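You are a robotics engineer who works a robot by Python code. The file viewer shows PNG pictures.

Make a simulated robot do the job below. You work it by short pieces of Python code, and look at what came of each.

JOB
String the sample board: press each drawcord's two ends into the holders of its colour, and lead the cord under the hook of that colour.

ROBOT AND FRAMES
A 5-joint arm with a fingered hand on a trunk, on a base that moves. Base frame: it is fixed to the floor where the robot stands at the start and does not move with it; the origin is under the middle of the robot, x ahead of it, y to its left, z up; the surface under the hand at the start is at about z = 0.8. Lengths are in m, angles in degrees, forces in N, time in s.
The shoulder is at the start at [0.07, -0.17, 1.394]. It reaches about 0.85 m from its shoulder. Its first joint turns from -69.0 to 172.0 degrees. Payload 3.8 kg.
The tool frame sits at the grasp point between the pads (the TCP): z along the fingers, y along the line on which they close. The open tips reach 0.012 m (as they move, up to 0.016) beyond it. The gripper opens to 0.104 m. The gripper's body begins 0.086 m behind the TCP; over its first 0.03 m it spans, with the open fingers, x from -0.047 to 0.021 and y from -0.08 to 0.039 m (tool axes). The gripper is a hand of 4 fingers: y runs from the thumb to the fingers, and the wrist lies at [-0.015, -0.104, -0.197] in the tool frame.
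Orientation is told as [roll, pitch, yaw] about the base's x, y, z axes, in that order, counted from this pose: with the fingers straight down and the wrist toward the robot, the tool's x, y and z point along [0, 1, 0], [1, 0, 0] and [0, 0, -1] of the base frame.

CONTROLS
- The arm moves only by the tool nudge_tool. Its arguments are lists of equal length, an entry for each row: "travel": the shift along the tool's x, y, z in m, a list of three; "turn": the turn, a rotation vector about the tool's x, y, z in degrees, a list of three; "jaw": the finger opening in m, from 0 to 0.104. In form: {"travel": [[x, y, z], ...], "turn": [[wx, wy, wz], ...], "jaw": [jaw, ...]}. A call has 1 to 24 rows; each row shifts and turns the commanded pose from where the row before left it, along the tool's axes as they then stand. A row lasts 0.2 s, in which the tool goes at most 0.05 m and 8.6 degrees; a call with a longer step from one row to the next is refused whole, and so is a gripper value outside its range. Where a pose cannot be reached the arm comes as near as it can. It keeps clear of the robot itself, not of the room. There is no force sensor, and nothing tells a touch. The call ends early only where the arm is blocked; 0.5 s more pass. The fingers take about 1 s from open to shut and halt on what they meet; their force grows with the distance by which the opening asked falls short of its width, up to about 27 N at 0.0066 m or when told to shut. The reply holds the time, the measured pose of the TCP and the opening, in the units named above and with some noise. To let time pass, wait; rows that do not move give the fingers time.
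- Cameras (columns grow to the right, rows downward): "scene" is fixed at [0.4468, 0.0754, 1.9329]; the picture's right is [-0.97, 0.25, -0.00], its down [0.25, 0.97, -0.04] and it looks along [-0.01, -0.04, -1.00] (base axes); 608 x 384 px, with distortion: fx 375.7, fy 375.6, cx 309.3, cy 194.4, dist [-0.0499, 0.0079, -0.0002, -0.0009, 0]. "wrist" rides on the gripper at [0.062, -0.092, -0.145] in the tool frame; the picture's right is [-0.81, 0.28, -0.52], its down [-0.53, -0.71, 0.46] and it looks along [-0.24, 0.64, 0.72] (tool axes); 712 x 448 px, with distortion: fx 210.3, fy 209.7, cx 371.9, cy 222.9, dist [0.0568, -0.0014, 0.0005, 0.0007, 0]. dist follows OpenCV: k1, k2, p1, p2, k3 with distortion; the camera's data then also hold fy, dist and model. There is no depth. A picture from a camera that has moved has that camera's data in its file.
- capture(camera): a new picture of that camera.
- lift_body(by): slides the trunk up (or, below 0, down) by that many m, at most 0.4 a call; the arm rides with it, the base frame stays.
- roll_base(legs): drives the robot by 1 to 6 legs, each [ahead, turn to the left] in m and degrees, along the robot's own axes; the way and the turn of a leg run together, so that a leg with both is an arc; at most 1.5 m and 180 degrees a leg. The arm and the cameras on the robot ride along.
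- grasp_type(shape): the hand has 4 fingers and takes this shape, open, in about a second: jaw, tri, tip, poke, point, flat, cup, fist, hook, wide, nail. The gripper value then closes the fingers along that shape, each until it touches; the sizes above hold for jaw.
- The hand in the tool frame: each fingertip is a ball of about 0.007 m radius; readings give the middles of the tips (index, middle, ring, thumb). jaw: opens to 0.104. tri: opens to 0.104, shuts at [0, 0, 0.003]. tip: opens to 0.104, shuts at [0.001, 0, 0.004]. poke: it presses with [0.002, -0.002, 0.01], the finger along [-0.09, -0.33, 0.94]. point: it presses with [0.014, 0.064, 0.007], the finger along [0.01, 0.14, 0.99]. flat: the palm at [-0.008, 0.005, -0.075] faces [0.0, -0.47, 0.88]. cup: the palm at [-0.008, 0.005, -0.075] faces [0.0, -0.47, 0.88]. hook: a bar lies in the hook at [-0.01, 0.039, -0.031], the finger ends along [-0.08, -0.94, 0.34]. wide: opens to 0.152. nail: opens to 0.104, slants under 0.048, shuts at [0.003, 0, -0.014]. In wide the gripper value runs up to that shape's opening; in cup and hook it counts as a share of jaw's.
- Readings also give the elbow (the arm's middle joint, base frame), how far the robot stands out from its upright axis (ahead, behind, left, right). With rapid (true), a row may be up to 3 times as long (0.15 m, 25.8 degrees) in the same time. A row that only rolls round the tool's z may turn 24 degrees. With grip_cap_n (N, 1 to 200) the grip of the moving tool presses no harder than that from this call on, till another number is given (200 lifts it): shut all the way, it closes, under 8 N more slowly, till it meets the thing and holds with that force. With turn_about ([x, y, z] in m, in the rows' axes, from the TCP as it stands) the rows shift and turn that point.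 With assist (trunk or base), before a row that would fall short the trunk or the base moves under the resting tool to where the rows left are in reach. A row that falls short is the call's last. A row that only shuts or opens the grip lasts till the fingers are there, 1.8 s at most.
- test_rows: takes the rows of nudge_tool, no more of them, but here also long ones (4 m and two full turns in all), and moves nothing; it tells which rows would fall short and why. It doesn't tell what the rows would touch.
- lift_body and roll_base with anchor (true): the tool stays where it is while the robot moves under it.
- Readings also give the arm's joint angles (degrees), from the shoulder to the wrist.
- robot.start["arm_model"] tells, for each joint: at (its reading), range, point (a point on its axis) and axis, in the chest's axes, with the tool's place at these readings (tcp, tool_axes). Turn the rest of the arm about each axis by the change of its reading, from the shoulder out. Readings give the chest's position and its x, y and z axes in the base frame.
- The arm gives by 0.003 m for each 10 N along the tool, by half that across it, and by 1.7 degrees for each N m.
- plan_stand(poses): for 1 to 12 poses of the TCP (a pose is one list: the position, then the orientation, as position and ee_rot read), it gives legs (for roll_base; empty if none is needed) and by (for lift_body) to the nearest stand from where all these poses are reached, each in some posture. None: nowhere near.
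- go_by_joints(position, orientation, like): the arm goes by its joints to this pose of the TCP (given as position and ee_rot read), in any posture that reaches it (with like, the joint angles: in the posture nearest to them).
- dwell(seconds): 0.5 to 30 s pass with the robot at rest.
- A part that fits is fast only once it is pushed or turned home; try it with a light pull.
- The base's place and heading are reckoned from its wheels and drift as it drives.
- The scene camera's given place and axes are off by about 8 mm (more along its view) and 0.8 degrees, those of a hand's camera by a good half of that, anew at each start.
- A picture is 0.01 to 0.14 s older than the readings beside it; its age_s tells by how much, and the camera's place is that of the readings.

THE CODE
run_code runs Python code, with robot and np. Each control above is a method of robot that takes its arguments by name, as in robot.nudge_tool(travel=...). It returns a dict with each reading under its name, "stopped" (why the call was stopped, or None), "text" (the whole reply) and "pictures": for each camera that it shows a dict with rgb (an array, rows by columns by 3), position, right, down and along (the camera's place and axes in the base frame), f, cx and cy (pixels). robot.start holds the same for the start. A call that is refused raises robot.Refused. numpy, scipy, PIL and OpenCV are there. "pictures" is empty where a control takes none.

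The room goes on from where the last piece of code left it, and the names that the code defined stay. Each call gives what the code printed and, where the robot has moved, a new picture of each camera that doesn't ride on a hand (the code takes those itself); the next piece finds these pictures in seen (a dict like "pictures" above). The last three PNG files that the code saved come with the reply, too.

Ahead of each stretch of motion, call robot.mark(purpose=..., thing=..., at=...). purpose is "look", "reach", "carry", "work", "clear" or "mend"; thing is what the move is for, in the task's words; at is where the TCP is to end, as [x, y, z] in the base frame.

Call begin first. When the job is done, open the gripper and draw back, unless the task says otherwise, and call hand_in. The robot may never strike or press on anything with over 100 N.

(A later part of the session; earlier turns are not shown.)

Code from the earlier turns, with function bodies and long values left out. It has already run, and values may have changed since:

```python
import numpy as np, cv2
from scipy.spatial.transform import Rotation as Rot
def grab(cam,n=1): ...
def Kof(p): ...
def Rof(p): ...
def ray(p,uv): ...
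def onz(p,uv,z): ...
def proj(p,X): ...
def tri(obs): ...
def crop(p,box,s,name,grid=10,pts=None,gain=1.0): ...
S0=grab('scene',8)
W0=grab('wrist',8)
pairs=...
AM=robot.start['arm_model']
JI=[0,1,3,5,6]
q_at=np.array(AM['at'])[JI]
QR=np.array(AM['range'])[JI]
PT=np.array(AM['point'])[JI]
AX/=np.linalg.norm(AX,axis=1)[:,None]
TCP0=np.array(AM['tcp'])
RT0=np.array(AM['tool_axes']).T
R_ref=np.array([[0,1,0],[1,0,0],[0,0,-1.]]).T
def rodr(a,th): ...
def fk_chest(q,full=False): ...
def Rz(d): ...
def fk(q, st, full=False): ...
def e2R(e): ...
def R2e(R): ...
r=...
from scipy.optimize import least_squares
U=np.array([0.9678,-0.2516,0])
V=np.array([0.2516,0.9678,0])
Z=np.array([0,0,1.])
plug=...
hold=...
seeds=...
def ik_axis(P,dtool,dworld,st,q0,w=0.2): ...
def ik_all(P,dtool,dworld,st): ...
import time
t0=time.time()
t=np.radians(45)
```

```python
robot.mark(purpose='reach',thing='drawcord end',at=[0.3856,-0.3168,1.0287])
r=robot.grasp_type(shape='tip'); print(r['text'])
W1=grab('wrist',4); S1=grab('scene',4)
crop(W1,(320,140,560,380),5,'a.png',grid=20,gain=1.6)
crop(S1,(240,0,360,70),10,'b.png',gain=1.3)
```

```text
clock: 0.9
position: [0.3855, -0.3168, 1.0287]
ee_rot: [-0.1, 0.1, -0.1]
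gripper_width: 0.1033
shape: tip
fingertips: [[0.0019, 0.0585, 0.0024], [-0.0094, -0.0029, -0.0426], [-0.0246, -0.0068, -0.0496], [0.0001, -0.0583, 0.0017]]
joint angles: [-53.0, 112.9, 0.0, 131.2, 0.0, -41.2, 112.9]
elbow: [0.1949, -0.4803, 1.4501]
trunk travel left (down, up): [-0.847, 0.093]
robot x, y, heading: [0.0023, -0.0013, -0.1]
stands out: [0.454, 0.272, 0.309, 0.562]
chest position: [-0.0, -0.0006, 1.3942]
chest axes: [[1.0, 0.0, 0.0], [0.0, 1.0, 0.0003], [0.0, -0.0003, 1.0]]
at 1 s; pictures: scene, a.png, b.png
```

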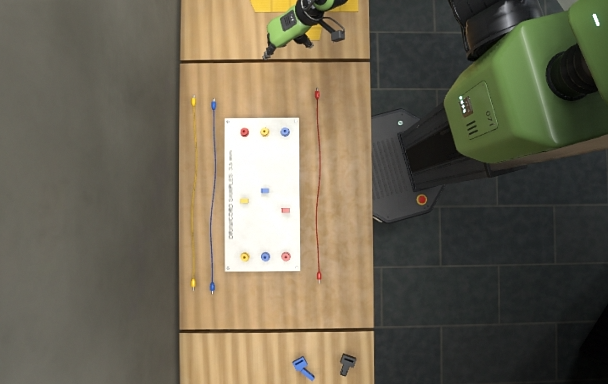

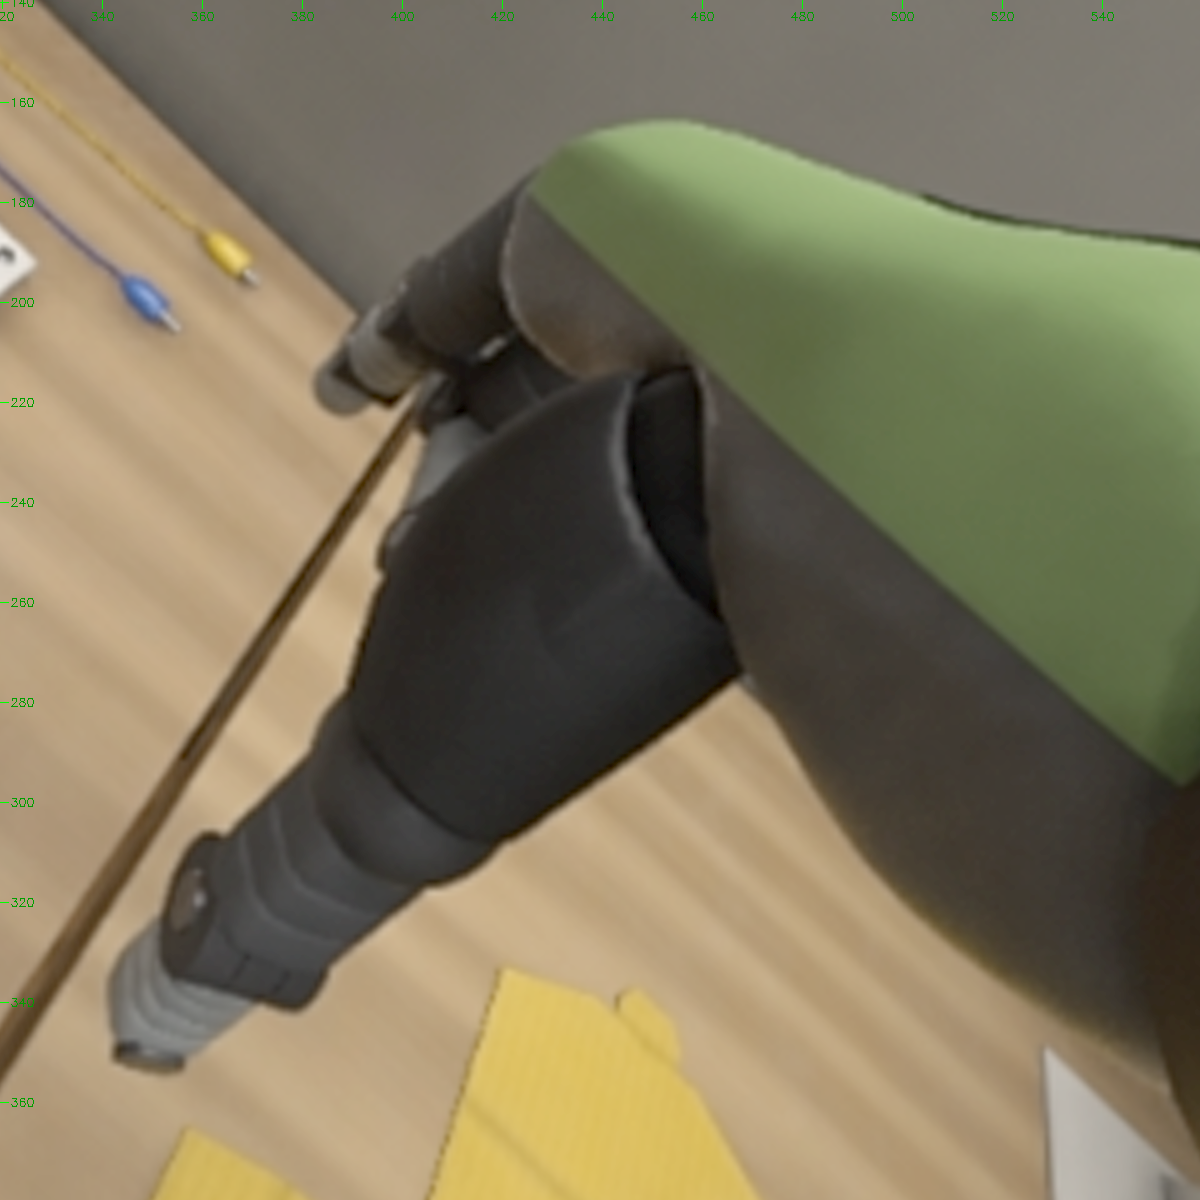

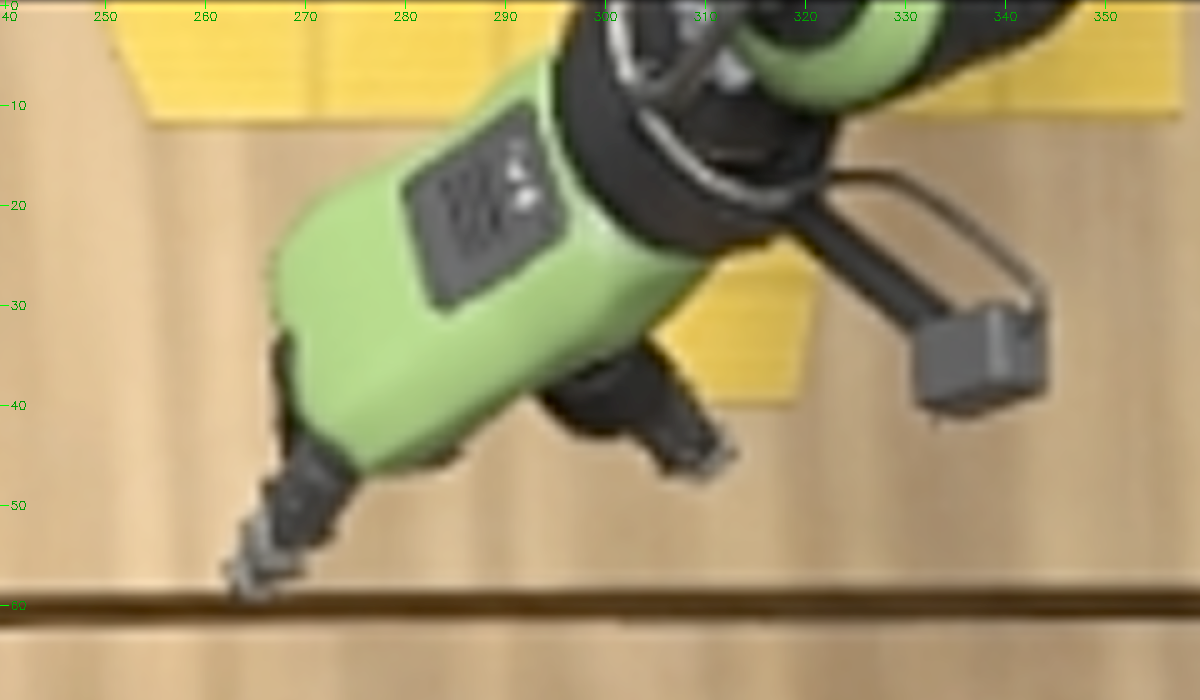

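```python
SH=np.array([0.0699,-0.1692,0.0001]); 
_p,_R,_pts,_ax=fk_chest(np.zeros(5),True)
UP=_pts[2]-SH; FA=_pts[3]-_pts[2]; WT=_R.T@(_pts[3]-_p); HT=_R.T@np.array([0,0,-1.]); RZ0=_R.copy()
print(UP,FA,WT,HT)
L1=np.hypot(UP[0],UP[2]);L2=np.hypot(FA[0],FA[2]);a1=np.arctan2(UP[0],-UP[2]);a2=np.arctan2(FA[0],-FA[2])
def arm3(w,br=0):
    # w (...,3) wrist minus shoulder in chest axes -> q1,q2,q4 (rad), a (down dir), b (forward dir)
    D2=(w**2).sum(-1); c=(D2-L1**2-L2**2)/(2*L1*L2)
    with np.errstate(invalid='ignore'):
        q4=np.arccos(c)+a1-a2
        B=L1*np.sin(a1)+L2*np.sin(a2+q4);A=L1*np.cos(a1)+L2*np.cos(a2+q4)
        q2=np.arcsin(-w[...,1]/A)
    if br: q2=np.pi-q2
    q1=np.arctan2(w[...,0],-w[...,2])-np.arctan2(B,A*np.cos(q2))
    q1=(q1+np.radians(90))%(2*np.pi)-np.radians(90)
    b=np.stack([np.cos(q1),0*q1,np.sin(q1)],-1)
    a=np.stack([np.cos(q2)*np.sin(q1),-np.sin(q2),-np.cos(q2)*np.cos(q1)],-1)
    return q1,q2,q4,a,b
def ik_pose(P,R,st,br=0):
    # vectorised; returns q(deg), out-of-plane residual (deg), elbow
    B=Rz(st[2]);o=np.array([st[0],st[1],0.])+np.asarray(st[3])[...,None]*Z
    W=P+R@WT; w=(W-o)@B-SH; Rc=B.T@R; h=Rc@HT
    q1,q2,q4,a,b=arm3(w,br); n=np.cross(b,a)  # +y at zero
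    res=np.degrees(np.arcsin((h*n).sum(-1)))
    th=np.arctan2((h*b).sum(-1),(h*a).sum(-1)); q6=(th-q4+np.pi)%(2*np.pi)-np.pi
    f=np.cos(th)[...,None]*b-np.sin(th)[...,None]*a
    xt=Rc[...,:,0]
    q7=np.arctan2((xt*f).sum(-1),(xt*n).sum(-1))
    q=np.degrees(np.stack([q1,q2,q4,q6,q7],-1))
    E=(SH+UP[0]*b-UP[2]*a)@B.T+o
    return q,res,E
for q in [np.array([10,20,80,-30,40.]),q_at]:
    p,R=fk(q,(0.1,0.05,20,1.3)); print(q,ik_pose(p,R,(0.1,0.05,20,1.3),int(q[1]>90)))
def pickR(d,s,t,phi):
    # d pin direction (horizontal), s: side of tool x the pin points to, t tilt, phi roll about d (+ = finger side up)
    t=np.radians(t);phi=np.radians(np.asarray(phi,float))[...,None]
    y0=np.cross(-Z,s*d)
    y=np.cos(phi)*y0+np.sin(phi)*Z; dn=-np.cos(phi)*Z+np.sin(phi)*y0
    z=np.cos(t)*dn+np.sin(t)*d; x=np.cross(y,z)
    return np.stack([x,y,z],-1)
def margin(q): return np.minimum(q-QR[:,0],QR[:,1]-q).min(-1)
HU=np.degrees(np.arctan2(U[1],U[0]))
def best_pick(P,d,s,t,bx,by,hd,czs=np.arange(1.12,1.481,0.02)):
    ph=np.arange(-30,31,2.);R=pickR(d,s,t,ph)[None];out=[]
    for br in (0,1):
        q,res,E=ik_pose(P,R,(bx,by,hd,czs[:,None]),br)
        ok=(margin(q)>4)&(q[...,2]>20)&(E[...,2]>0.93)
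        cr=(res[:,:-1]*res[:,1:]<=0)&ok[:,:-1]&ok[:,1:]
        for i,j in zip(*np.nonzero(cr)):
            f=res[i,j]/(res[i,j]-res[i,j+1]); out.append((abs(ph[j]+2*f),ph[j]+2*f,czs[i],q[i,j]))
    return min(out,key=lambda o:o[0]) if out else None
vs=np.arange(-0.3,0.61,0.1)
for k,s,t in [('B_r',-1,35),('Y_r',-1,35),('R_r',-1,35),('B_l',1,38),('Y_l',1,38),('R_l',1,38)]:
    print(k,'   v:',vs.round(1))
    for psi in range(-30,121,15):
        row=[]
        for v in vs:
            b=v*V; o=best_pick(plug[k],(1 if k[-1]=='l' else -1)*V,s,t,b[0],b[1],psi+HU)
            row.append('    .    ' if o is None else '%4.0f/%.2f'%(o[1],o[2]))
        print('%4d'%psi,' '.join(row))
```

```text
[ 0.0297 -0.     -0.3396] [-0.0296 -0.0001 -0.2835] [-0.0151 -0.1044 -0.1973] [0.0001 0.6019 0.7986]
[ 10.  20.  80. -30.  40.] (array([  9.9974,  20.023 ,  79.9963, -29.9898,  40.0158]), np.float64(0.01190192555469743), array([ 0.3428, -0.1654,  0.991 ]))
[-52.99 112.96 131.22 -41.21 112.95] (array([-52.9182, 112.8838, 131.2032, -41.173 , 112.8723]), np.float64(0.06523371895771941), array([ 0.4464, -0.3369,  1.3561]))
B_r    v: [-0.3 -0.2 -0.1  0.   0.1  0.2  0.3  0.4  0.5  0.6]
 -30     .         .         .         .         .         .         .         .         .         .    
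 -15     .         .         .         .         .         .         .         .         .         .    
   0     .         .         .         .         .         .         .        3/1.12     .         .    
  15     .         .         .         .         .         .        3/1.20   14/1.26     .         .    
  30     .         .         .         .         .       -1/1.26    2/1.32   13/1.28   24/1.12     .    
  45     .         .         .       -1/1.20    0/1.30   -1/1.36    5/1.34    9/1.20     .         .    
  60     .       -9/1.14    1/1.26    1/1.34    1/1.38    2/1.38    6/1.32     .         .         .    
  75    0/1.20   -1/1.34   -0/1.40    1/1.42    3/1.40    4/1.36    4/1.28     .         .         .    
  90    4/1.36    6/1.40    7/1.42    6/1.42    7/1.38    6/1.32    6/1.20     .         .         .    
 105   15/1.38   17/1.40   17/1.40   15/1.38   10/1.30   13/1.14     .         .         .         .    
 120     .         .       28/1.36   21/1.20     .         .         .         .         .         .    
Y_r    v: [-0.3 -0.2 -0.1  0.   0.1  0.2  0.3  0.4  0.5  0.6]
 -30     .         .         .         .         .         .         .         .         .         .    
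 -15     .         .         .         .         .         .         .         .         .         .    
   0     .         .         .         .         .         .         .         .         .         .    
  15     .         .         .         .         .         .         .       25/1.16     .         .    
  30     .         .         .         .         .       -1/1.22   10/1.24   24/1.18     .         .    
  45     .         .         .        2/1.16    1/1.28    6/1.30   13/1.26   17/1.12     .         .    
  60     .         .       -0/1.26   -1/1.34    5/1.34    8/1.32   13/1.24     .         .         .    
  75   -1/1.18   -1/1.32    3/1.36    8/1.36   10/1.34   12/1.28   16/1.18     .         .         .    
  90   11/1.30    9/1.36   14/1.36   17/1.34   16/1.30   15/1.22     .         .         .         .    
 105   22/1.32   24/1.34   23/1.34   16/1.30   17/1.24   15/1.12     .         .         .         .    
 120     .       27/1.30   26/1.26   27/1.18     .         .         .         .         .         .    
R_r    v: [-0.3 -0.2 -0.1  0.   0.1  0.2  0.3  0.4  0.5  0.6]
 -30     .         .         .         .       28/1.38   27/1.30   11/1.28   -7/1.42  -22/1.30     .    
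 -15     .         .         .         .         .         .         .        0/1.14   -1/1.12     .    
   0     .         .         .         .         .         .        0/1.18   -0/1.36    5/1.22   11/1.16
  15     .         .         .         .         .       -3/1.20   -8/1.28   -8/1.34   -1/1.38    1/1.24
  30     .         .         .         .       -9/1.22  -13/1.30  -15/1.34  -14/1.42   -8/1.38   -9/1.22
  45     .         .         .      -14/1.24  -14/1.30  -18/1.38  -19/1.40  -17/1.44   -4/1.32     .    
  60     .         .      -19/1.30  -11/1.28  -18/1.38  -21/1.42  -22/1.44  -21/1.40   -5/1.12     .    
  75  -25/1.36  -17/1.34   -6/1.26  -16/1.38  -21/1.44  -23/1.46  -23/1.44     .         .         .    
  90  -10/1.36   -4/1.32   -9/1.36  -17/1.44  -21/1.46  -23/1.46  -25/1.40     .         .         .    
 105    1/1.40   -0/1.38   -8/1.42  -16/1.46  -20/1.48  -24/1.44     .         .         .         .    
 120    7/1.48    2/1.48   -5/1.44  -14/1.48  -20/1.46     .         .         .         .         .    
B_l    v: [-0.3 -0.2 -0.1  0.   0.1  0.2  0.3  0.4  0.5  0.6]
 -30     .         .         .         .         .         .         .         .         .         .    
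 -15     .         .         .         .         .         .         .         .         .         .    
   0     .         .         .         .         .         .         .         .         .         .    
  15     .         .         .         .        0/1.14     .         .         .         .         .    
  30     .         .         .         .       11/1.20     .         .         .         .       21/1.12
  45     .         .         .        1/1.24   12/1.32   20/1.34   23/1.30   13/1.14    1/1.20   -2/1.22
  60     .         .        0/1.12    5/1.30    9/1.36   11/1.36    2/1.20    0/1.30    1/1.34   -2/1.30
  75     .         .        4/1.24    5/1.34    5/1.38    0/1.28   -0/1.40   -5/1.38  -14/1.32     .    
  90     .        7/1.16    6/1.28   -3/1.18   -1/1.38   -5/1.40  -12/1.38     .       -2/1.26     .    
 105     .       12/1.20    7/1.28   -1/1.34   -9/1.36     .         .       -2/1.18     .         .    
 120     .       18/1.18    4/1.26     .         .      -10/1.28     .         .         .         .    
Y_l    v: [-0.3 -0.2 -0.1  0.   0.1  0.2  0.3  0.4  0.5  0.6]
 -30     .         .         .         .         .         .         .         .         .         .    
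 -15     .         .         .         .         .         .         .         .         .         .    
   0     .         .         .         .         .         .         .         .         .         .    
  15     .         .         .         .         .         .         .         .         .         .    
  30     .         .         .         .       25/1.18     .         .         .         .         .    
  45     .         .         .        9/1.18   21/1.26   29/1.28     .       23/1.12    4/1.14    5/1.16
  60     .         .         .       13/1.24   16/1.30   17/1.32    5/1.16   -2/1.22    1/1.26    1/1.22
  75     .         .       12/1.18   12/1.28   11/1.32    2/1.22   -1/1.30   -2/1.32     .       12/1.16
  90     .         .       13/1.22   10/1.30    1/1.26   -1/1.34  -12/1.30     .        4/1.14     .    
 105     .       20/1.12   13/1.22    0/1.24   -9/1.28     .         .         .         .         .    
 120     .         .         .         .         .        2/1.14     .         .         .         .    
R_l    v: [-0.3 -0.2 -0.1  0.   0.1  0.2  0.3  0.4  0.5  0.6]
 -30     .         .         .         .         .         .         .         .         .         .    
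 -15     .         .         .         .         .         .         .         .         .         .    
   0     .         .         .         .         .         .         .         .         .       15/1.14
  15     .         .         .         .         .         .         .         .       -5/1.16   -1/1.26
  30     .         .         .         .      -14/1.48   14/1.48     .        1/1.20    1/1.34    0/1.38
  45     .         .         .      -26/1.48  -17/1.48   -8/1.26   -3/1.48   -3/1.48   -4/1.48   -2/1.48
  60     .         .      -29/1.44  -24/1.28  -17/1.28  -13/1.22  -16/1.48  -17/1.48  -19/1.48  -15/1.48
  75  -30/1.14  -26/1.24  -22/1.26  -18/1.26  -14/1.20  -23/1.48  -26/1.48  -29/1.48  -29/1.48     .    
  90  -20/1.20  -17/1.24  -13/1.22   -4/1.14  -28/1.42     .         .         .         .         .    
 105   -7/1.18    0/1.16    1/1.18  -28/1.38     .         .         .         .         .         .    
 120   -0/1.26   -1/1.28  -26/1.44     .         .         .         .         .         .         .
at 1 s; pictures: none, as the robot has not moved
```

```python
vs=np.arange(-0.3,0.41,0.1)
for u0 in (-0.15,-0.3):
  for k,s,t in [('R_r',-1,35),('R_l',1,38)]:
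    print(k,u0,'   v:',vs.round(1))
    for psi in range(15,106,15):
        row=[]
        for v in vs:
            b=v*V+u0*U; o=best_pick(plug[k],(1 if k[-1]=='l' else -1)*V,s,t,b[0],b[1],psi+HU)
            row.append('    .    ' if o is None else '%4.0f/%.2f'%(o[1],o[2]))
        print('%4d'%psi,' '.join(row))
for k,s,t in [('R_r',1,38),('R_l',-1,35)]:
    print(k,'reversed   v:',vs.round(1))
    for psi in range(-15,106,15):
        row=[]
        for v in vs:
            b=v*V; o=best_pick(plug[k],(1 if k[-1]=='l' else -1)*V,s,t,b[0],b[1],psi+HU)
            row.append('    .    ' if o is None else '%4.0f/%.2f'%(o[1],o[2]))
        print('%4d'%psi,' '.join(row))
crop(S1,(350,0,608,260),5,'a.png',gain=1.6,grid=20)
```

```text
R_r -0.15    v: [-0.3 -0.2 -0.1  0.   0.1  0.2  0.3  0.4]
  15     .         .         .         .         .       -1/1.22    1/1.30    2/1.40
  30     .         .         .         .       -1/1.22   -0/1.28   -0/1.28   -0/1.32
  45     .         .      -22/1.26   -1/1.24    1/1.28   -3/1.32   -6/1.34   -5/1.36
  60     .      -15/1.28    0/1.26   -1/1.32   -2/1.34   -8/1.38  -10/1.38   -1/1.32
  75   -6/1.28   -0/1.32   -0/1.36    0/1.36   -6/1.40  -10/1.40   -6/1.36   -0/1.16
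  90   -0/1.40   -1/1.44    1/1.42   -1/1.40   -7/1.42  -11/1.42     .         .    
 105    4/1.48    4/1.48    1/1.48   -2/1.44   -8/1.42     .         .         .    
R_l -0.15    v: [-0.3 -0.2 -0.1  0.   0.1  0.2  0.3  0.4]
  15     .         .         .         .         .         .         .         .    
  30     .         .         .      -18/1.36    0/1.42   25/1.44     .      -13/1.12
  45     .         .      -22/1.30  -13/1.42   -2/1.28    4/1.44    5/1.14   -1/1.32
  60     .      -21/1.14  -14/1.22   -7/1.26   -0/1.24   -0/1.18   -5/1.48   -6/1.48
  75  -19/1.12  -11/1.20   -6/1.24    0/1.20   -4/1.20  -13/1.48  -15/1.48  -17/1.48
  90   -7/1.14   -0/1.18   -1/1.24   -3/1.22  -17/1.48  -22/1.48  -25/1.48     .    
 105   -1/1.24    0/1.28   -1/1.26  -17/1.48  -24/1.48  -30/1.48     .         .    
R_r -0.3    v: [-0.3 -0.2 -0.1  0.   0.1  0.2  0.3  0.4]
  15     .         .         .         .         .         .       -3/1.28   19/1.26
  30     .         .         .         .       -2/1.20   -1/1.30    3/1.34   15/1.26
  45     .         .      -18/1.18    1/1.24    1/1.32    1/1.36    5/1.34    7/1.20
  60     .       -1/1.18    1/1.30    1/1.36   -1/1.40    1/1.38    4/1.28     .    
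  75    1/1.26    1/1.36   -1/1.42    1/1.42    2/1.40    2/1.36    7/1.26     .    
  90    2/1.40    2/1.44    4/1.44    5/1.42    3/1.38    5/1.30    5/1.14     .    
 105   16/1.40   15/1.42   12/1.42   12/1.38   10/1.26     .         .         .    
R_l -0.3    v: [-0.3 -0.2 -0.1  0.   0.1  0.2  0.3  0.4]
  15     .         .         .         .        5/1.16     .         .         .    
  30     .         .         .       -4/1.20   17/1.22     .         .         .    
  45     .         .       -8/1.12    2/1.30   13/1.36   19/1.36   21/1.28    5/1.18
  60     .         .       -0/1.22    4/1.34    8/1.38    9/1.36    1/1.26   -0/1.34
  75     .        0/1.16    2/1.30    3/1.38    2/1.38   -0/1.40   -2/1.42   -9/1.38
  90     .        4/1.24    4/1.32    0/1.38   -4/1.40  -10/1.40  -17/1.38     .    
 105     .        8/1.26    2/1.34   -6/1.36  -13/1.38     .      -13/1.34   -4/1.12
R_r reversed   v: [-0.3 -0.2 -0.1  0.   0.1  0.2  0.3  0.4]
 -15     .         .         .         .         .         .         .         .    
   0     .         .         .         .         .         .         .         .    
  15     .         .         .         .         .      -20/1.36   -4/1.38     .    
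  30     .         .         .         .       -3/1.48     .         .         .    
  45     .      -12/1.46  -23/1.48     .         .         .         .         .    
  60  -29/1.48     .         .         .         .         .         .         .    
  75     .         .         .         .         .         .         .         .    
  90     .         .         .         .         .         .         .         .    
 105     .         .         .         .         .         .         .         .    
R_l reversed   v: [-0.3 -0.2 -0.1  0.   0.1  0.2  0.3  0.4]
 -15     .         .         .         .         .         .         .         .    
   0     .         .         .         .         .         .         .         .    
  15     .         .         .         .         .         .         .         .    
  30     .         .         .         .         .         .         .        0/1.14
  45     .         .         .         .         .         .        3/1.14     .    
  60     .         .         .         .         .        1/1.16     .         .    
  75     .         .         .         .        3/1.18     .         .         .    
  90     .         .       -8/1.12   -6/1.22    9/1.26     .         .         .    
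 105     .        3/1.12    8/1.22   -0/1.30   17/1.30     .         .         .
at 1 s; pictures: a.png
```

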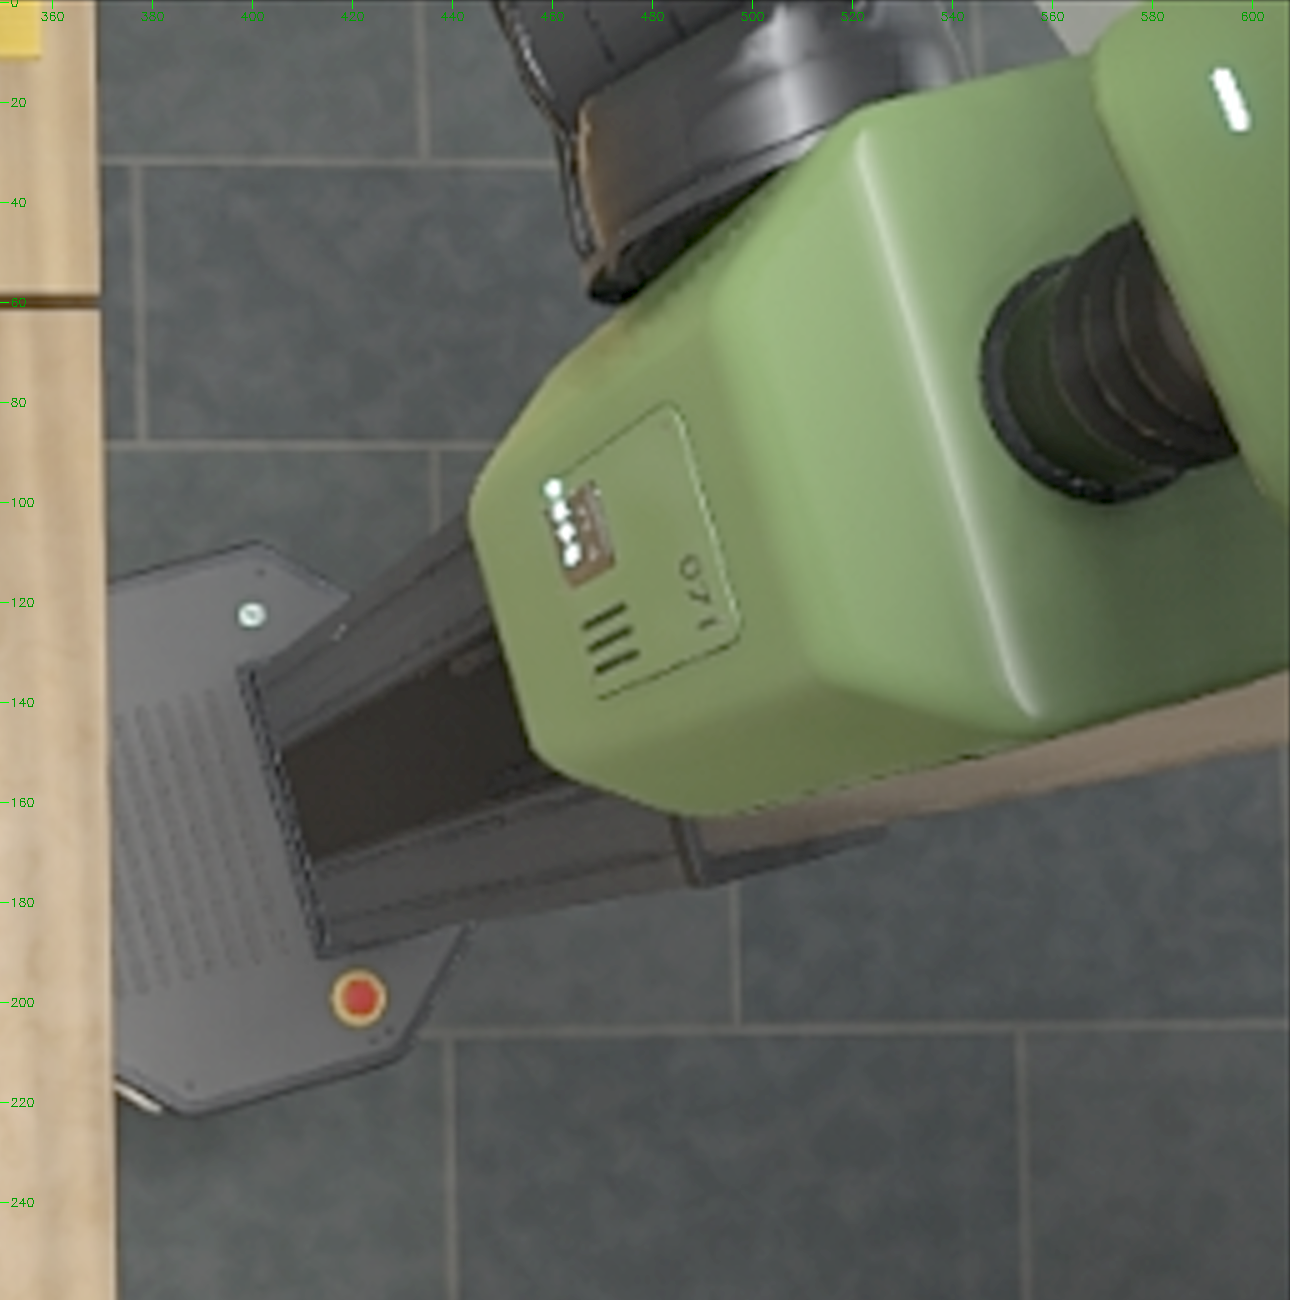

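```python
for uv in [(401,108),(388,222),(429,211),(419,119)]: print(onz(S1,uv,0.2),onz(S1,uv,0.28))
def rows_from(poses,P0,R0):
    tr=[];tu=[]
    for P,R in poses:
        tr.append((R0.T@(P-P0)).tolist()); tu.append(np.degrees(Rot.from_matrix(R0.T@R).as_rotvec()).tolist()); P0,R0=P,R
    return tr,tu
st0=(0,0,0,1.3942)
for qg,n in [([0,70,90,-30,80],16),([20,40,70,-30,40],24),([20,40,70,-30,40],12)]:
    qs=[q_at+(np.array(qg)-q_at)*i/n for i in range(1,n+1)]
    tr,tu=rows_from([fk(q,st0) for q in qs],*fk(q_at,st0))
    print(np.linalg.norm(tr,axis=1).max(),np.linalg.norm(tu,axis=1).max())
    print(robot.test_rows(travel=tr,turn=tu,jaw=[0.104]*n)['text'])
def ins_solve(P,dt,st,czs):
    # tool orientation with dt pointing down, yaw free
    ya=np.arange(-180,181,3.)
    y=np.stack([np.cos(np.radians(ya)),np.sin(np.radians(ya)),0*ya],-1)
    e=np.array([0,1,0.]);e=e-dt*(e@dt);e/=np.linalg.norm(e)
    T=np.stack([dt,e,np.cross(dt,e)],-1)
    R=np.stack([0*y-Z,y,np.cross(-Z,y)],-1)@T.T
    out=[]
    for br in (0,1):
        q,res,E=ik_pose(P,R[None],(st[0],st[1],st[2],czs[:,None]),br)
        ok=(margin(q)>4)&(q[...,2]>20)&(E[...,2]>0.93)
        cr=(res[:,:-1]*res[:,1:]<=0)&ok[:,:-1]&ok[:,1:]
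        for i,j in zip(*np.nonzero(cr)):
            out.append((czs[i],ya[j]-HU,q[i,j],E[i,j]))
    return out
b=0.06*V+0.02*U; hd=65+HU
for k,s,t in [('B_r',-1,35),('Y_r',-1,35),('B_l',1,38),('Y_l',1,38)]:
    print(k)
    for cz in np.arange(1.18,1.45,0.04):
        o=best_pick(plug[k],s*V,s,t,b[0],b[1],hd,np.array([cz]))
        if o: print('  pick',round(cz,2),round(o[1],1),o[3].round(0))
    dt=np.array([s*np.cos(np.radians(t)),0,np.sin(np.radians(t))])
    for o in ins_solve(hold[k]+0.012*Z,dt,(b[0],b[1],hd),np.arange(1.18,1.45,0.06)): print('  ins',round(o[0],2),round(o[1]),o[2].round(0),o[3].round(2))
```

```text
[-0.0892 -0.2783  0.2   ] [-0.0645 -0.262   0.28  ]
[0.1096 0.2208 0.2   ] [0.1252 0.2141 0.28  ]
[-0.0885  0.2201  0.2   ] [-0.0638  0.2134  0.28  ]
[-0.1576 -0.207   0.2   ] [-0.1297 -0.194   0.28  ]
0.03367018549872941 4.387133088635057
every row is in reach
fingertips at the last pose, as now bent (base frame): [[0.615, -0.626, 1.235], [0.545, -0.596, 1.225], [0.529, -0.606, 1.225], [0.545, -0.575, 1.156]]
0.03202005967163775 4.232034728809099
every row is in reach
fingertips at the last pose, as now bent (base frame): [[0.679, -0.583, 1.081], [0.608, -0.551, 1.085], [0.593, -0.561, 1.088], [0.595, -0.532, 1.017]]
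0.06307400168482132 8.3112670063203
every row is in reach
fingertips at the last pose, as now bent (base frame): [[0.679, -0.583, 1.081], [0.608, -0.551, 1.085], [0.593, -0.561, 1.088], [0.595, -0.532, 1.017]]
B_r
  pick 1.26 19.0 [-59.  73.  90. -71. 110.]
  pick 1.3 12.2 [-47.  63.  82. -65.  94.]
  pick 1.34 6.9 [-36.  56.  72. -58.  81.]
  pick 1.38 2.0 [-26.  50.  60. -51.  70.]
  pick 1.42 -2.9 [-14.  45.  42. -42.  57.]
  ins 1.3 51 [-57.  56.  55.  73.  99.] [ 0.33 -0.29  1.17]
  ins 1.36 36 [-47.  44.  45.  69. 100.] [ 0.29 -0.27  1.17]
Y_r
  pick 1.22 27.1 [-62.  79.  83. -68. 118.]
  pick 1.26 18.8 [-47.  69.  75. -60.  98.]
  pick 1.3 12.7 [-35.  61.  65. -53.  83.]
  pick 1.34 7.4 [-22.  55.  52. -46.  69.]
  pick 1.38 1.4 [ -5.  49.  29. -35.  52.]
  ins 1.24 57 [-57.  66.  47.  83. 104.] [ 0.38 -0.28  1.14]
  ins 1.3 42 [-47.  55.  42.  76. 107.] [ 0.34 -0.27  1.15]
  ins 1.36 27 [-39.  45.  34.  70. 107.] [ 0.31 -0.25  1.15]
  ins 1.42 -150 [   6.   28.   39. -105. -144.] [ 0.37 -0.06  1.13]
B_l
  pick 1.22 10.5 [ 11.  34.  79. -40.  85.]
  pick 1.26 8.4 [ 12.  32.  71. -34.  84.]
  pick 1.3 6.7 [ 15.  29.  61. -27.  82.]
  pick 1.34 5.3 [ 19.  27.  47. -18.  80.]
  pick 1.38 4.5 [28. 24. 24. -3. 75.]
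  ins 1.24 102 [-18.  35. 118. -42. -26.] [ 0.32 -0.17  0.97]
  ins 1.3 102 [-17.  28. 107. -31. -33.] [ 0.29 -0.15  1.01]
  ins 1.36 102 [-15.  23.  94. -20. -38.] [ 0.28 -0.12  1.05]
  ins 1.42 102 [-11.  18.  78.  -9. -43.] [ 0.27 -0.09  1.1 ]
Y_l
  pick 1.18 17.4 [ 15.  39.  74. -35.  83.]
  pick 1.22 15.2 [ 16.  37.  66. -29.  82.]
  pick 1.26 13.4 [ 19.  34.  56. -22.  80.]
  pick 1.3 12.0 [ 23.  31.  42. -14.  77.]
  ins 1.24 93 [-12.  37. 109. -44. -21.] [ 0.35 -0.15  0.97]
  ins 1.3 96 [-11.  32.  98. -32. -27.] [ 0.33 -0.14  1.01]
  ins 1.36 99 [ -9.  27.  85. -18. -33.] [ 0.32 -0.12  1.06]
  ins 1.42 99 [ -4.  23.  68.  -6. -38.] [ 0.31 -0.08  1.11]
at 1 s; pictures: scene
```

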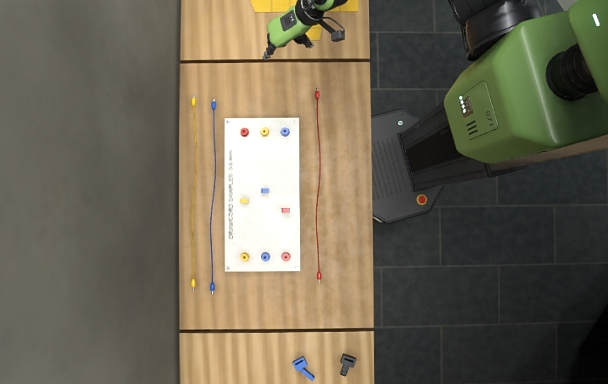

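```python
czs=np.arange(1.16,1.46,0.01)
for psi,fw in [(55,0),(60,0),(65,0),(70,0),(55,0.05),(60,0.05),(65,0.05),(70,0.05),(75,0.05),(60,0.1),(70,0.1)]:
    hd=psi+HU;b=fw*np.array([np.cos(np.radians(hd)),np.sin(np.radians(hd))])
    print('psi',psi,'fw',fw)
    for k,s,t in [('Y_r',-1,35),('B_r',-1,35),('Y_l',1,38),('B_l',1,38)]:
        o=best_pick(plug[k],s*V,s,t,b[0],b[1],hd,czs)
        dt=np.array([s*np.cos(np.radians(t)),0,np.sin(np.radians(t))])
        if o is None: print('   ',k,None);continue
        I=[i for i in ins_solve(hold[k]+0.012*Z,dt,(b[0],b[1],hd),czs) if abs(i[1])<130]
        i=min(I,key=lambda i:abs(i[0]-o[2])) if I else None
        print('   ',k,round(o[1],1),round(o[2],2),o[3].round(0),'| ins',(round(I[0][0],2),round(I[-1][0],2),round(i[0],2),round(i[1]),i[2].round(0)) if I else None)
```

```text
psi 55 fw 0
    Y_r -0.4 1.3 [  6.  49.  53. -60.  36.] | ins (np.float64(1.17), np.float64(1.46), np.float64(1.3), 30, array([-43.,  60.,  67.,  47., 113.]))
    B_r -0.0 1.31 [ -7.  50.  72. -70.  47.] | ins (np.float64(1.21), np.float64(1.46), np.float64(1.31), 36, array([-49.,  58.,  74.,  47., 107.]))
    Y_l 11.8 1.23 [ 48.  18.  25. -16.  59.] | ins (np.float64(1.26), np.float64(1.45), np.float64(1.26), 90, array([ 11.,  12.,  91., -42., -50.]))
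    B_l 3.8 1.29 [ 45.  15.  24. -17.  63.] | ins (np.float64(1.27), np.float64(1.46), np.float64(1.29), 96, array([  3.,   7.,  95., -38., -56.]))
psi 60 fw 0
    Y_r -0.8 1.34 [  5.  49.  41. -50.  41.] | ins (np.float64(1.18), np.float64(1.44), np.float64(1.34), 27, array([-40.,  52.,  56.,  51., 111.]))
    B_r -0.3 1.35 [-11.  49.  63. -62.  53.] | ins (np.float64(1.21), np.float64(1.46), np.float64(1.35), 33, array([-46.,  49.,  63.,  51., 104.]))
    Y_l 12.2 1.25 [ 43.  23.  26. -12.  63.] | ins (np.float64(1.25), np.float64(1.46), np.float64(1.25), 90, array([  7.,  19.,  95., -45., -41.]))
    B_l 4.5 1.31 [ 41.  19.  22. -12.  66.] | ins (np.float64(1.26), np.float64(1.46), np.float64(1.31), 96, array([ -0.,  13.,  94., -34., -48.]))
psi 65 fw 0
    Y_r 0.7 1.36 [  1.  49.  33. -43.  48.] | ins (np.float64(1.18), np.float64(1.41), np.float64(1.36), 27, array([-38.,  47.,  45.,  58., 109.]))
    B_r -0.1 1.38 [-13.  48.  54. -55.  58.] | ins (np.float64(1.24), np.float64(1.45), np.float64(1.38), 30, array([-43.,  43.,  52.,  56., 103.]))
    Y_l 12.3 1.27 [41. 28. 22. -7. 67.] | ins (np.float64(1.23), np.float64(1.46), np.float64(1.27), 93, array([  1.,  27.,  94., -40., -33.]))
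    B_l 5.0 1.32 [ 36.  24.  26. -13.  72.] | ins (np.float64(1.25), np.float64(1.46), np.float64(1.32), 99, array([ -5.,  20.,  94., -31., -41.]))
psi 70 fw 0
    Y_r 2.8 1.37 [ -3.  50.  28. -38.  55.] | ins (np.float64(1.19), np.float64(1.37), np.float64(1.37), 27, array([-37.,  44.,  35.,  64., 109.]))
    B_r 0.7 1.4 [-16.  47.  47. -49.  64.] | ins (np.float64(1.26), np.float64(1.42), np.float64(1.4), 30, array([-39.,  39.,  39.,  64., 102.]))
    Y_l 12.2 1.28 [36. 32. 24. -7. 73.] | ins (np.float64(1.2), np.float64(1.46), np.float64(1.28), 96, array([ -6.,  35.,  94., -35., -23.]))
    B_l 5.1 1.33 [ 31.  28.  28. -12.  78.] | ins (np.float64(1.21), np.float64(1.46), np.float64(1.33), 105, array([-11.,  28.,  93., -25., -33.]))
psi 55 fw 0.05
    Y_r -0.6 1.34 [ -2.  49.  52. -54.  42.] | ins (np.float64(1.19), np.float64(1.46), np.float64(1.34), 24, array([-44.,  52.,  61.,  50., 109.]))
    B_r -0.4 1.34 [-16.  50.  73. -65.  53.] | ins (np.float64(1.24), np.float64(1.46), np.float64(1.34), 33, array([-49.,  51.,  67.,  52., 102.]))
    Y_l 10.8 1.3 [38. 19. 27. -9. 62.] | ins (np.float64(1.26), np.float64(1.46), np.float64(1.3), 93, array([  1.,  14.,  94., -35., -49.]))
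    B_l 3.3 1.35 [ 36.  15.  27. -11.  65.] | ins (np.float64(1.27), np.float64(1.46), np.float64(1.35), 96, array([ -5.,   7.,  91., -27., -56.]))
psi 60 fw 0.05
    Y_r -0.8 1.37 [ -2.  48.  39. -44.  46.] | ins (np.float64(1.18), np.float64(1.43), np.float64(1.37), 24, array([-38.,  46.,  45.,  59., 107.]))
    B_r -0.2 1.37 [-19.  49.  64. -58.  59.] | ins (np.float64(1.26), np.float64(1.46), np.float64(1.37), 30, array([-46.,  45.,  56.,  57., 101.]))
    Y_l 11.1 1.31 [35. 24. 28. -8. 67.] | ins (np.float64(1.25), np.float64(1.46), np.float64(1.31), 93, array([ -3.,  20.,  94., -33., -40.]))
    B_l 3.8 1.36 [ 32.  20.  28. -10.  71.] | ins (np.float64(1.26), np.float64(1.46), np.float64(1.36), 99, array([ -8.,  14.,  91., -23., -48.]))
psi 65 fw 0.05
    Y_r 1.1 1.38 [ -5.  49.  32. -38.  53.] | ins (np.float64(1.21), np.float64(1.4), np.float64(1.38), 24, array([-35.,  43.,  33.,  67., 107.]))
    B_r 0.5 1.39 [-22.  48.  57. -52.  65.] | ins (np.float64(1.27), np.float64(1.42), np.float64(1.39), 30, array([-42.,  40.,  42.,  66., 100.]))
    Y_l 11.0 1.32 [31. 28. 27. -5. 73.] | ins (np.float64(1.21), np.float64(1.46), np.float64(1.32), 96, array([ -8.,  28.,  93., -29., -31.]))
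    B_l 4.0 1.37 [28. 24. 27. -6. 75.] | ins (np.float64(1.22), np.float64(1.46), np.float64(1.37), 102, array([-12.,  20.,  90., -19., -41.]))
psi 70 fw 0.05
    Y_r 3.7 1.38 [-11.  50.  28. -34.  61.] | ins (np.float64(1.21), np.float64(1.34), np.float64(1.34), 33, array([-43.,  46.,  32.,  75., 107.]))
    B_r 0.5 1.41 [-23.  47.  47. -44.  69.] | ins (np.float64(1.27), np.float64(1.39), np.float64(1.39), 30, array([-42.,  38.,  34.,  71., 100.]))
    Y_l 10.7 1.33 [29. 33. 23. -1. 78.] | ins (np.float64(1.16), np.float64(1.46), np.float64(1.33), 102, array([-15.,  36.,  91., -21., -23.]))
    B_l 4.0 1.38 [27. 28. 22. -3. 81.] | ins (np.float64(1.23), np.float64(1.46), np.float64(1.38), 108, array([-17.,  27.,  88., -12., -34.]))
psi 75 fw 0.05
    Y_r 7.2 1.37 [-21.  51.  31. -33.  74.] | ins (np.float64(1.2), np.float64(1.43), np.float64(1.37), -117, array([ -28.,   34.,   84., -109., -147.]))
    B_r -0.1 1.43 [-18.  45.  29. -33.  68.] | ins (np.float64(1.27), np.float64(1.41), np.float64(1.41), -129, array([ -22.,   27.,   75., -111., -140.]))
    Y_l 10.2 1.33 [23. 37. 26. -2. 86.] | ins (np.float64(1.28), np.float64(1.16), np.float64(1.33), 114, array([-24.,  47.,  87.,  -6., -14.]))
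    B_l 3.7 1.38 [21. 33. 26. -4. 89.] | ins (np.float64(1.29), np.float64(1.46), np.float64(1.38), 114, array([-23.,  35.,  86.,  -6., -27.]))
psi 60 fw 0.1
    Y_r 0.6 1.38 [-13.  49.  45. -42.  55.] | ins (np.float64(1.23), np.float64(1.4), np.float64(1.38), 21, array([-39.,  42.,  39.,  65., 105.]))
    B_r -0.3 1.38 [-27.  50.  66. -54.  65.] | ins (np.float64(1.29), np.float64(1.43), np.float64(1.38), 27, array([-47.,  41.,  49.,  64.,  99.]))
    Y_l 9.6 1.36 [28. 24. 28. -3. 71.] | ins (np.float64(1.22), np.float64(1.46), np.float64(1.36), 96, array([-11.,  21.,  91., -22., -40.]))
    B_l 2.9 1.4 [24. 20. 32. -7. 73.] | ins (np.float64(1.24), np.float64(1.46), np.float64(1.4), 102, array([-15.,  15.,  88., -13., -48.]))
psi 70 fw 0.1
    Y_r 2.9 1.39 [-14.  49.  23. -26.  63.] | ins (np.float64(1.21), np.float64(1.4), np.float64(1.39), -129, array([ -23.,   32.,   76., -109., -145.]))
    B_r -0.5 1.42 [-26.  46.  43. -38.  71.] | ins (np.float64(1.28), np.float64(1.36), np.float64(1.36), 36, array([-45.,  39.,  29.,  82.,  98.]))
    Y_l 8.9 1.35 [15. 35. 37. -5. 87.] | ins (np.float64(1.28), np.float64(1.46), np.float64(1.35), 111, array([-25.,  41.,  90.,  -7., -21.]))
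    B_l 2.7 1.4 [15. 30. 36. -6. 87.] | ins (np.float64(1.29), np.float64(1.46), np.float64(1.4), 111, array([-24.,  29.,  87.,  -4., -33.]))
at 1 s; pictures: none, as the robot has not moved
```

```python
LOG=[]
def show(r):
    print('t',r['clock'],'pos',r['position'],'rot',r['ee_rot'],'w',r['gripper_width'],'stopped',r['stopped'])
    print('  q',r['joint angles'],'base',r['robot x, y, heading'],'chest',r['chest position'],r['chest axes'][0],'tips',r['fingertips'][0],r['fingertips'][3])
VIEWS={}
def view(name,r,n=4):
    p=grab('wrist',n); p['P']=np.array(r['position']); p['R']=e2R(r['ee_rot']); p['r']=r; VIEWS[name]=p; return p
W1['P']=np.array(r['position']);W1['R']=e2R(r['ee_rot']);W1['r']=r;VIEWS['v0']=W1
robot.mark(purpose='reach',thing='yellow drawcord end',at=[0.54,0.095,1.029])
r=robot.roll_base(legs=[[0,45.4],[0.06,0]]); show(r); print(r['text'])
p=view('v1',r); crop(p,(0,0,712,448),2,'a.png',grid=50)
```

```text
t 4.5 pos [0.5375, 0.0916, 1.0295] rot [0.0, -0.1, 45.1] w 0.104 stopped None
  q [-53.0, 113.1, 0.0, 131.2, 0.0, -41.1, 113.1] base [0.0417, 0.0451, 45.2] chest [0.0406, 0.0391, 1.3939] [0.7061, 0.7082, 0.0013] tips [0.0004, 0.0582, 0.0022] [-0.0007, -0.0601, 0.0021]
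clock: 4.5
position: [0.5375, 0.0916, 1.0295]
ee_rot: [0.0, -0.1, 45.1]
gripper_width: 0.104
shape: tip
fingertips: [[0.0004, 0.0582, 0.0022], [-0.0087, -0.0025, -0.0475], [-0.0259, -0.0073, -0.0547], [-0.0007, -0.0601, 0.0021]]
joint angles: [-53.0, 113.1, 0.0, 131.2, 0.0, -41.1, 113.1]
elbow: [0.5194, -0.1624, 1.4524]
trunk travel left (down, up): [-0.847, 0.093]
robot x, y, heading: [0.0417, 0.0451, 45.2]
stands out: [0.454, 0.272, 0.309, 0.561]
chest position: [0.0406, 0.0391, 1.3939]
chest axes: [[0.7061, 0.7082, 0.0013], [-0.7082, 0.7061, 0.0003], [-0.0007, -0.0011, 1.0]]
at 5 s; pictures: scene, a.png
```

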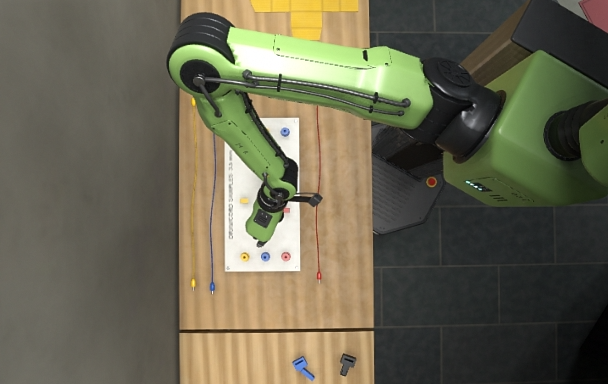

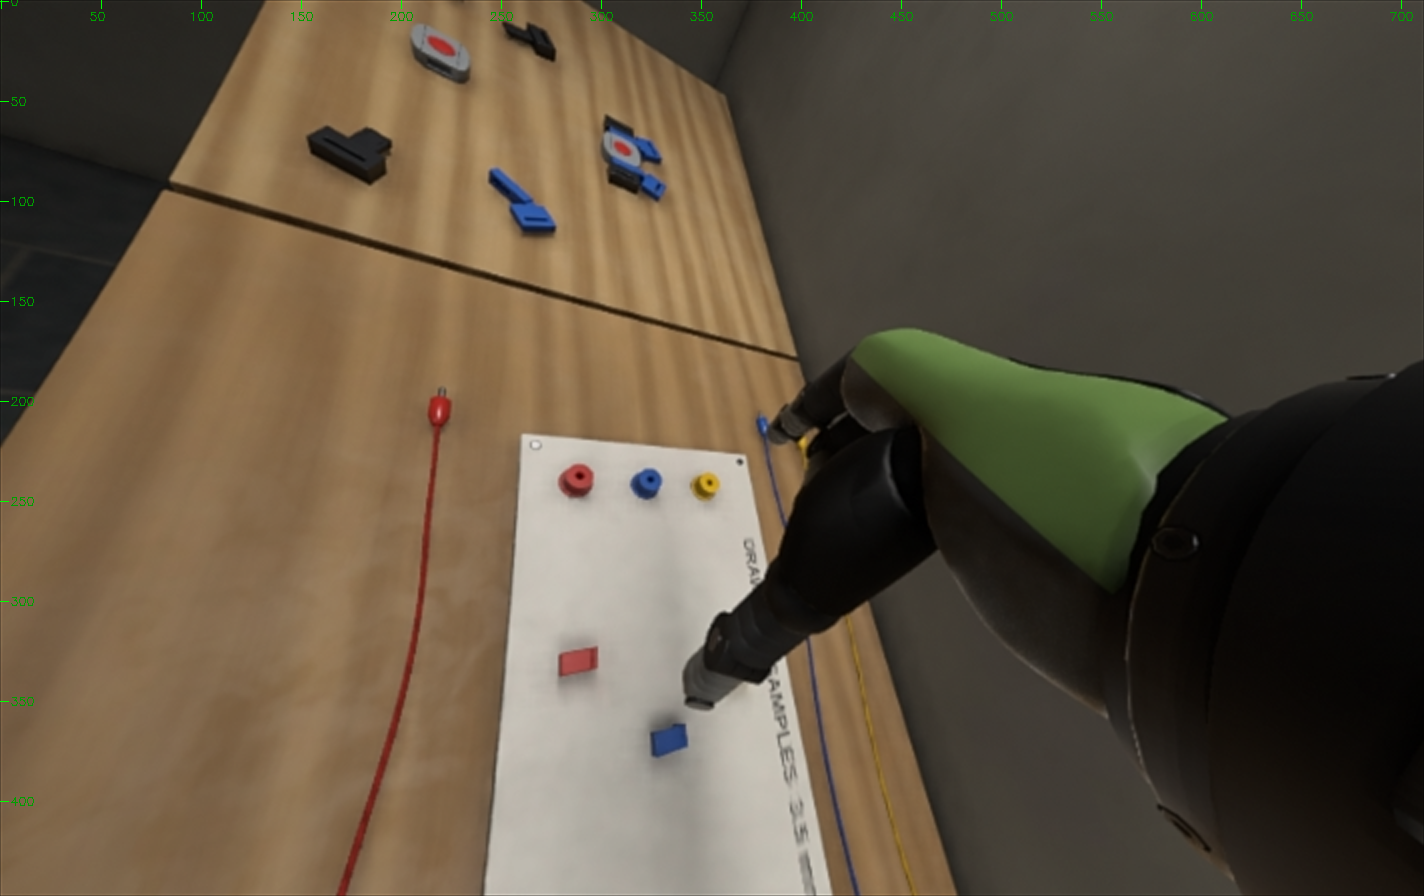

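```python
p=VIEWS['v1']
crop(p,(300,0,440,110),8,'a.png',gain=2.2)
crop(p,(0,40,140,240),5,'b.png',gain=2.2)
crop(S0,(120,0,220,120),8,'c.png',gain=1.8)
for uv in [(0,66),(84,90)]:
    X=onz(p,uv,0); print('floor line',X@U,X@V)
for uv in [(363,48),(400,178),(478,445),(292,0),(84,92)]:
    X=onz(p,uv,0.8); print('table',X@U,X@V)
```

```text
floor line -0.39596845572727546 1.40418447771636
floor line -0.20673370818673859 1.4094700398755549
table 0.8124245731261137 1.318321580420666
table 0.8155941869631524 0.5788797109767658
table 0.8090474858152248 -0.03200177783049836
table 0.5079166657263856 1.3200756309306418
table 0.2057693171978753 0.5655562427425722
at 5 s; pictures: a.png, b.png, c.png
```

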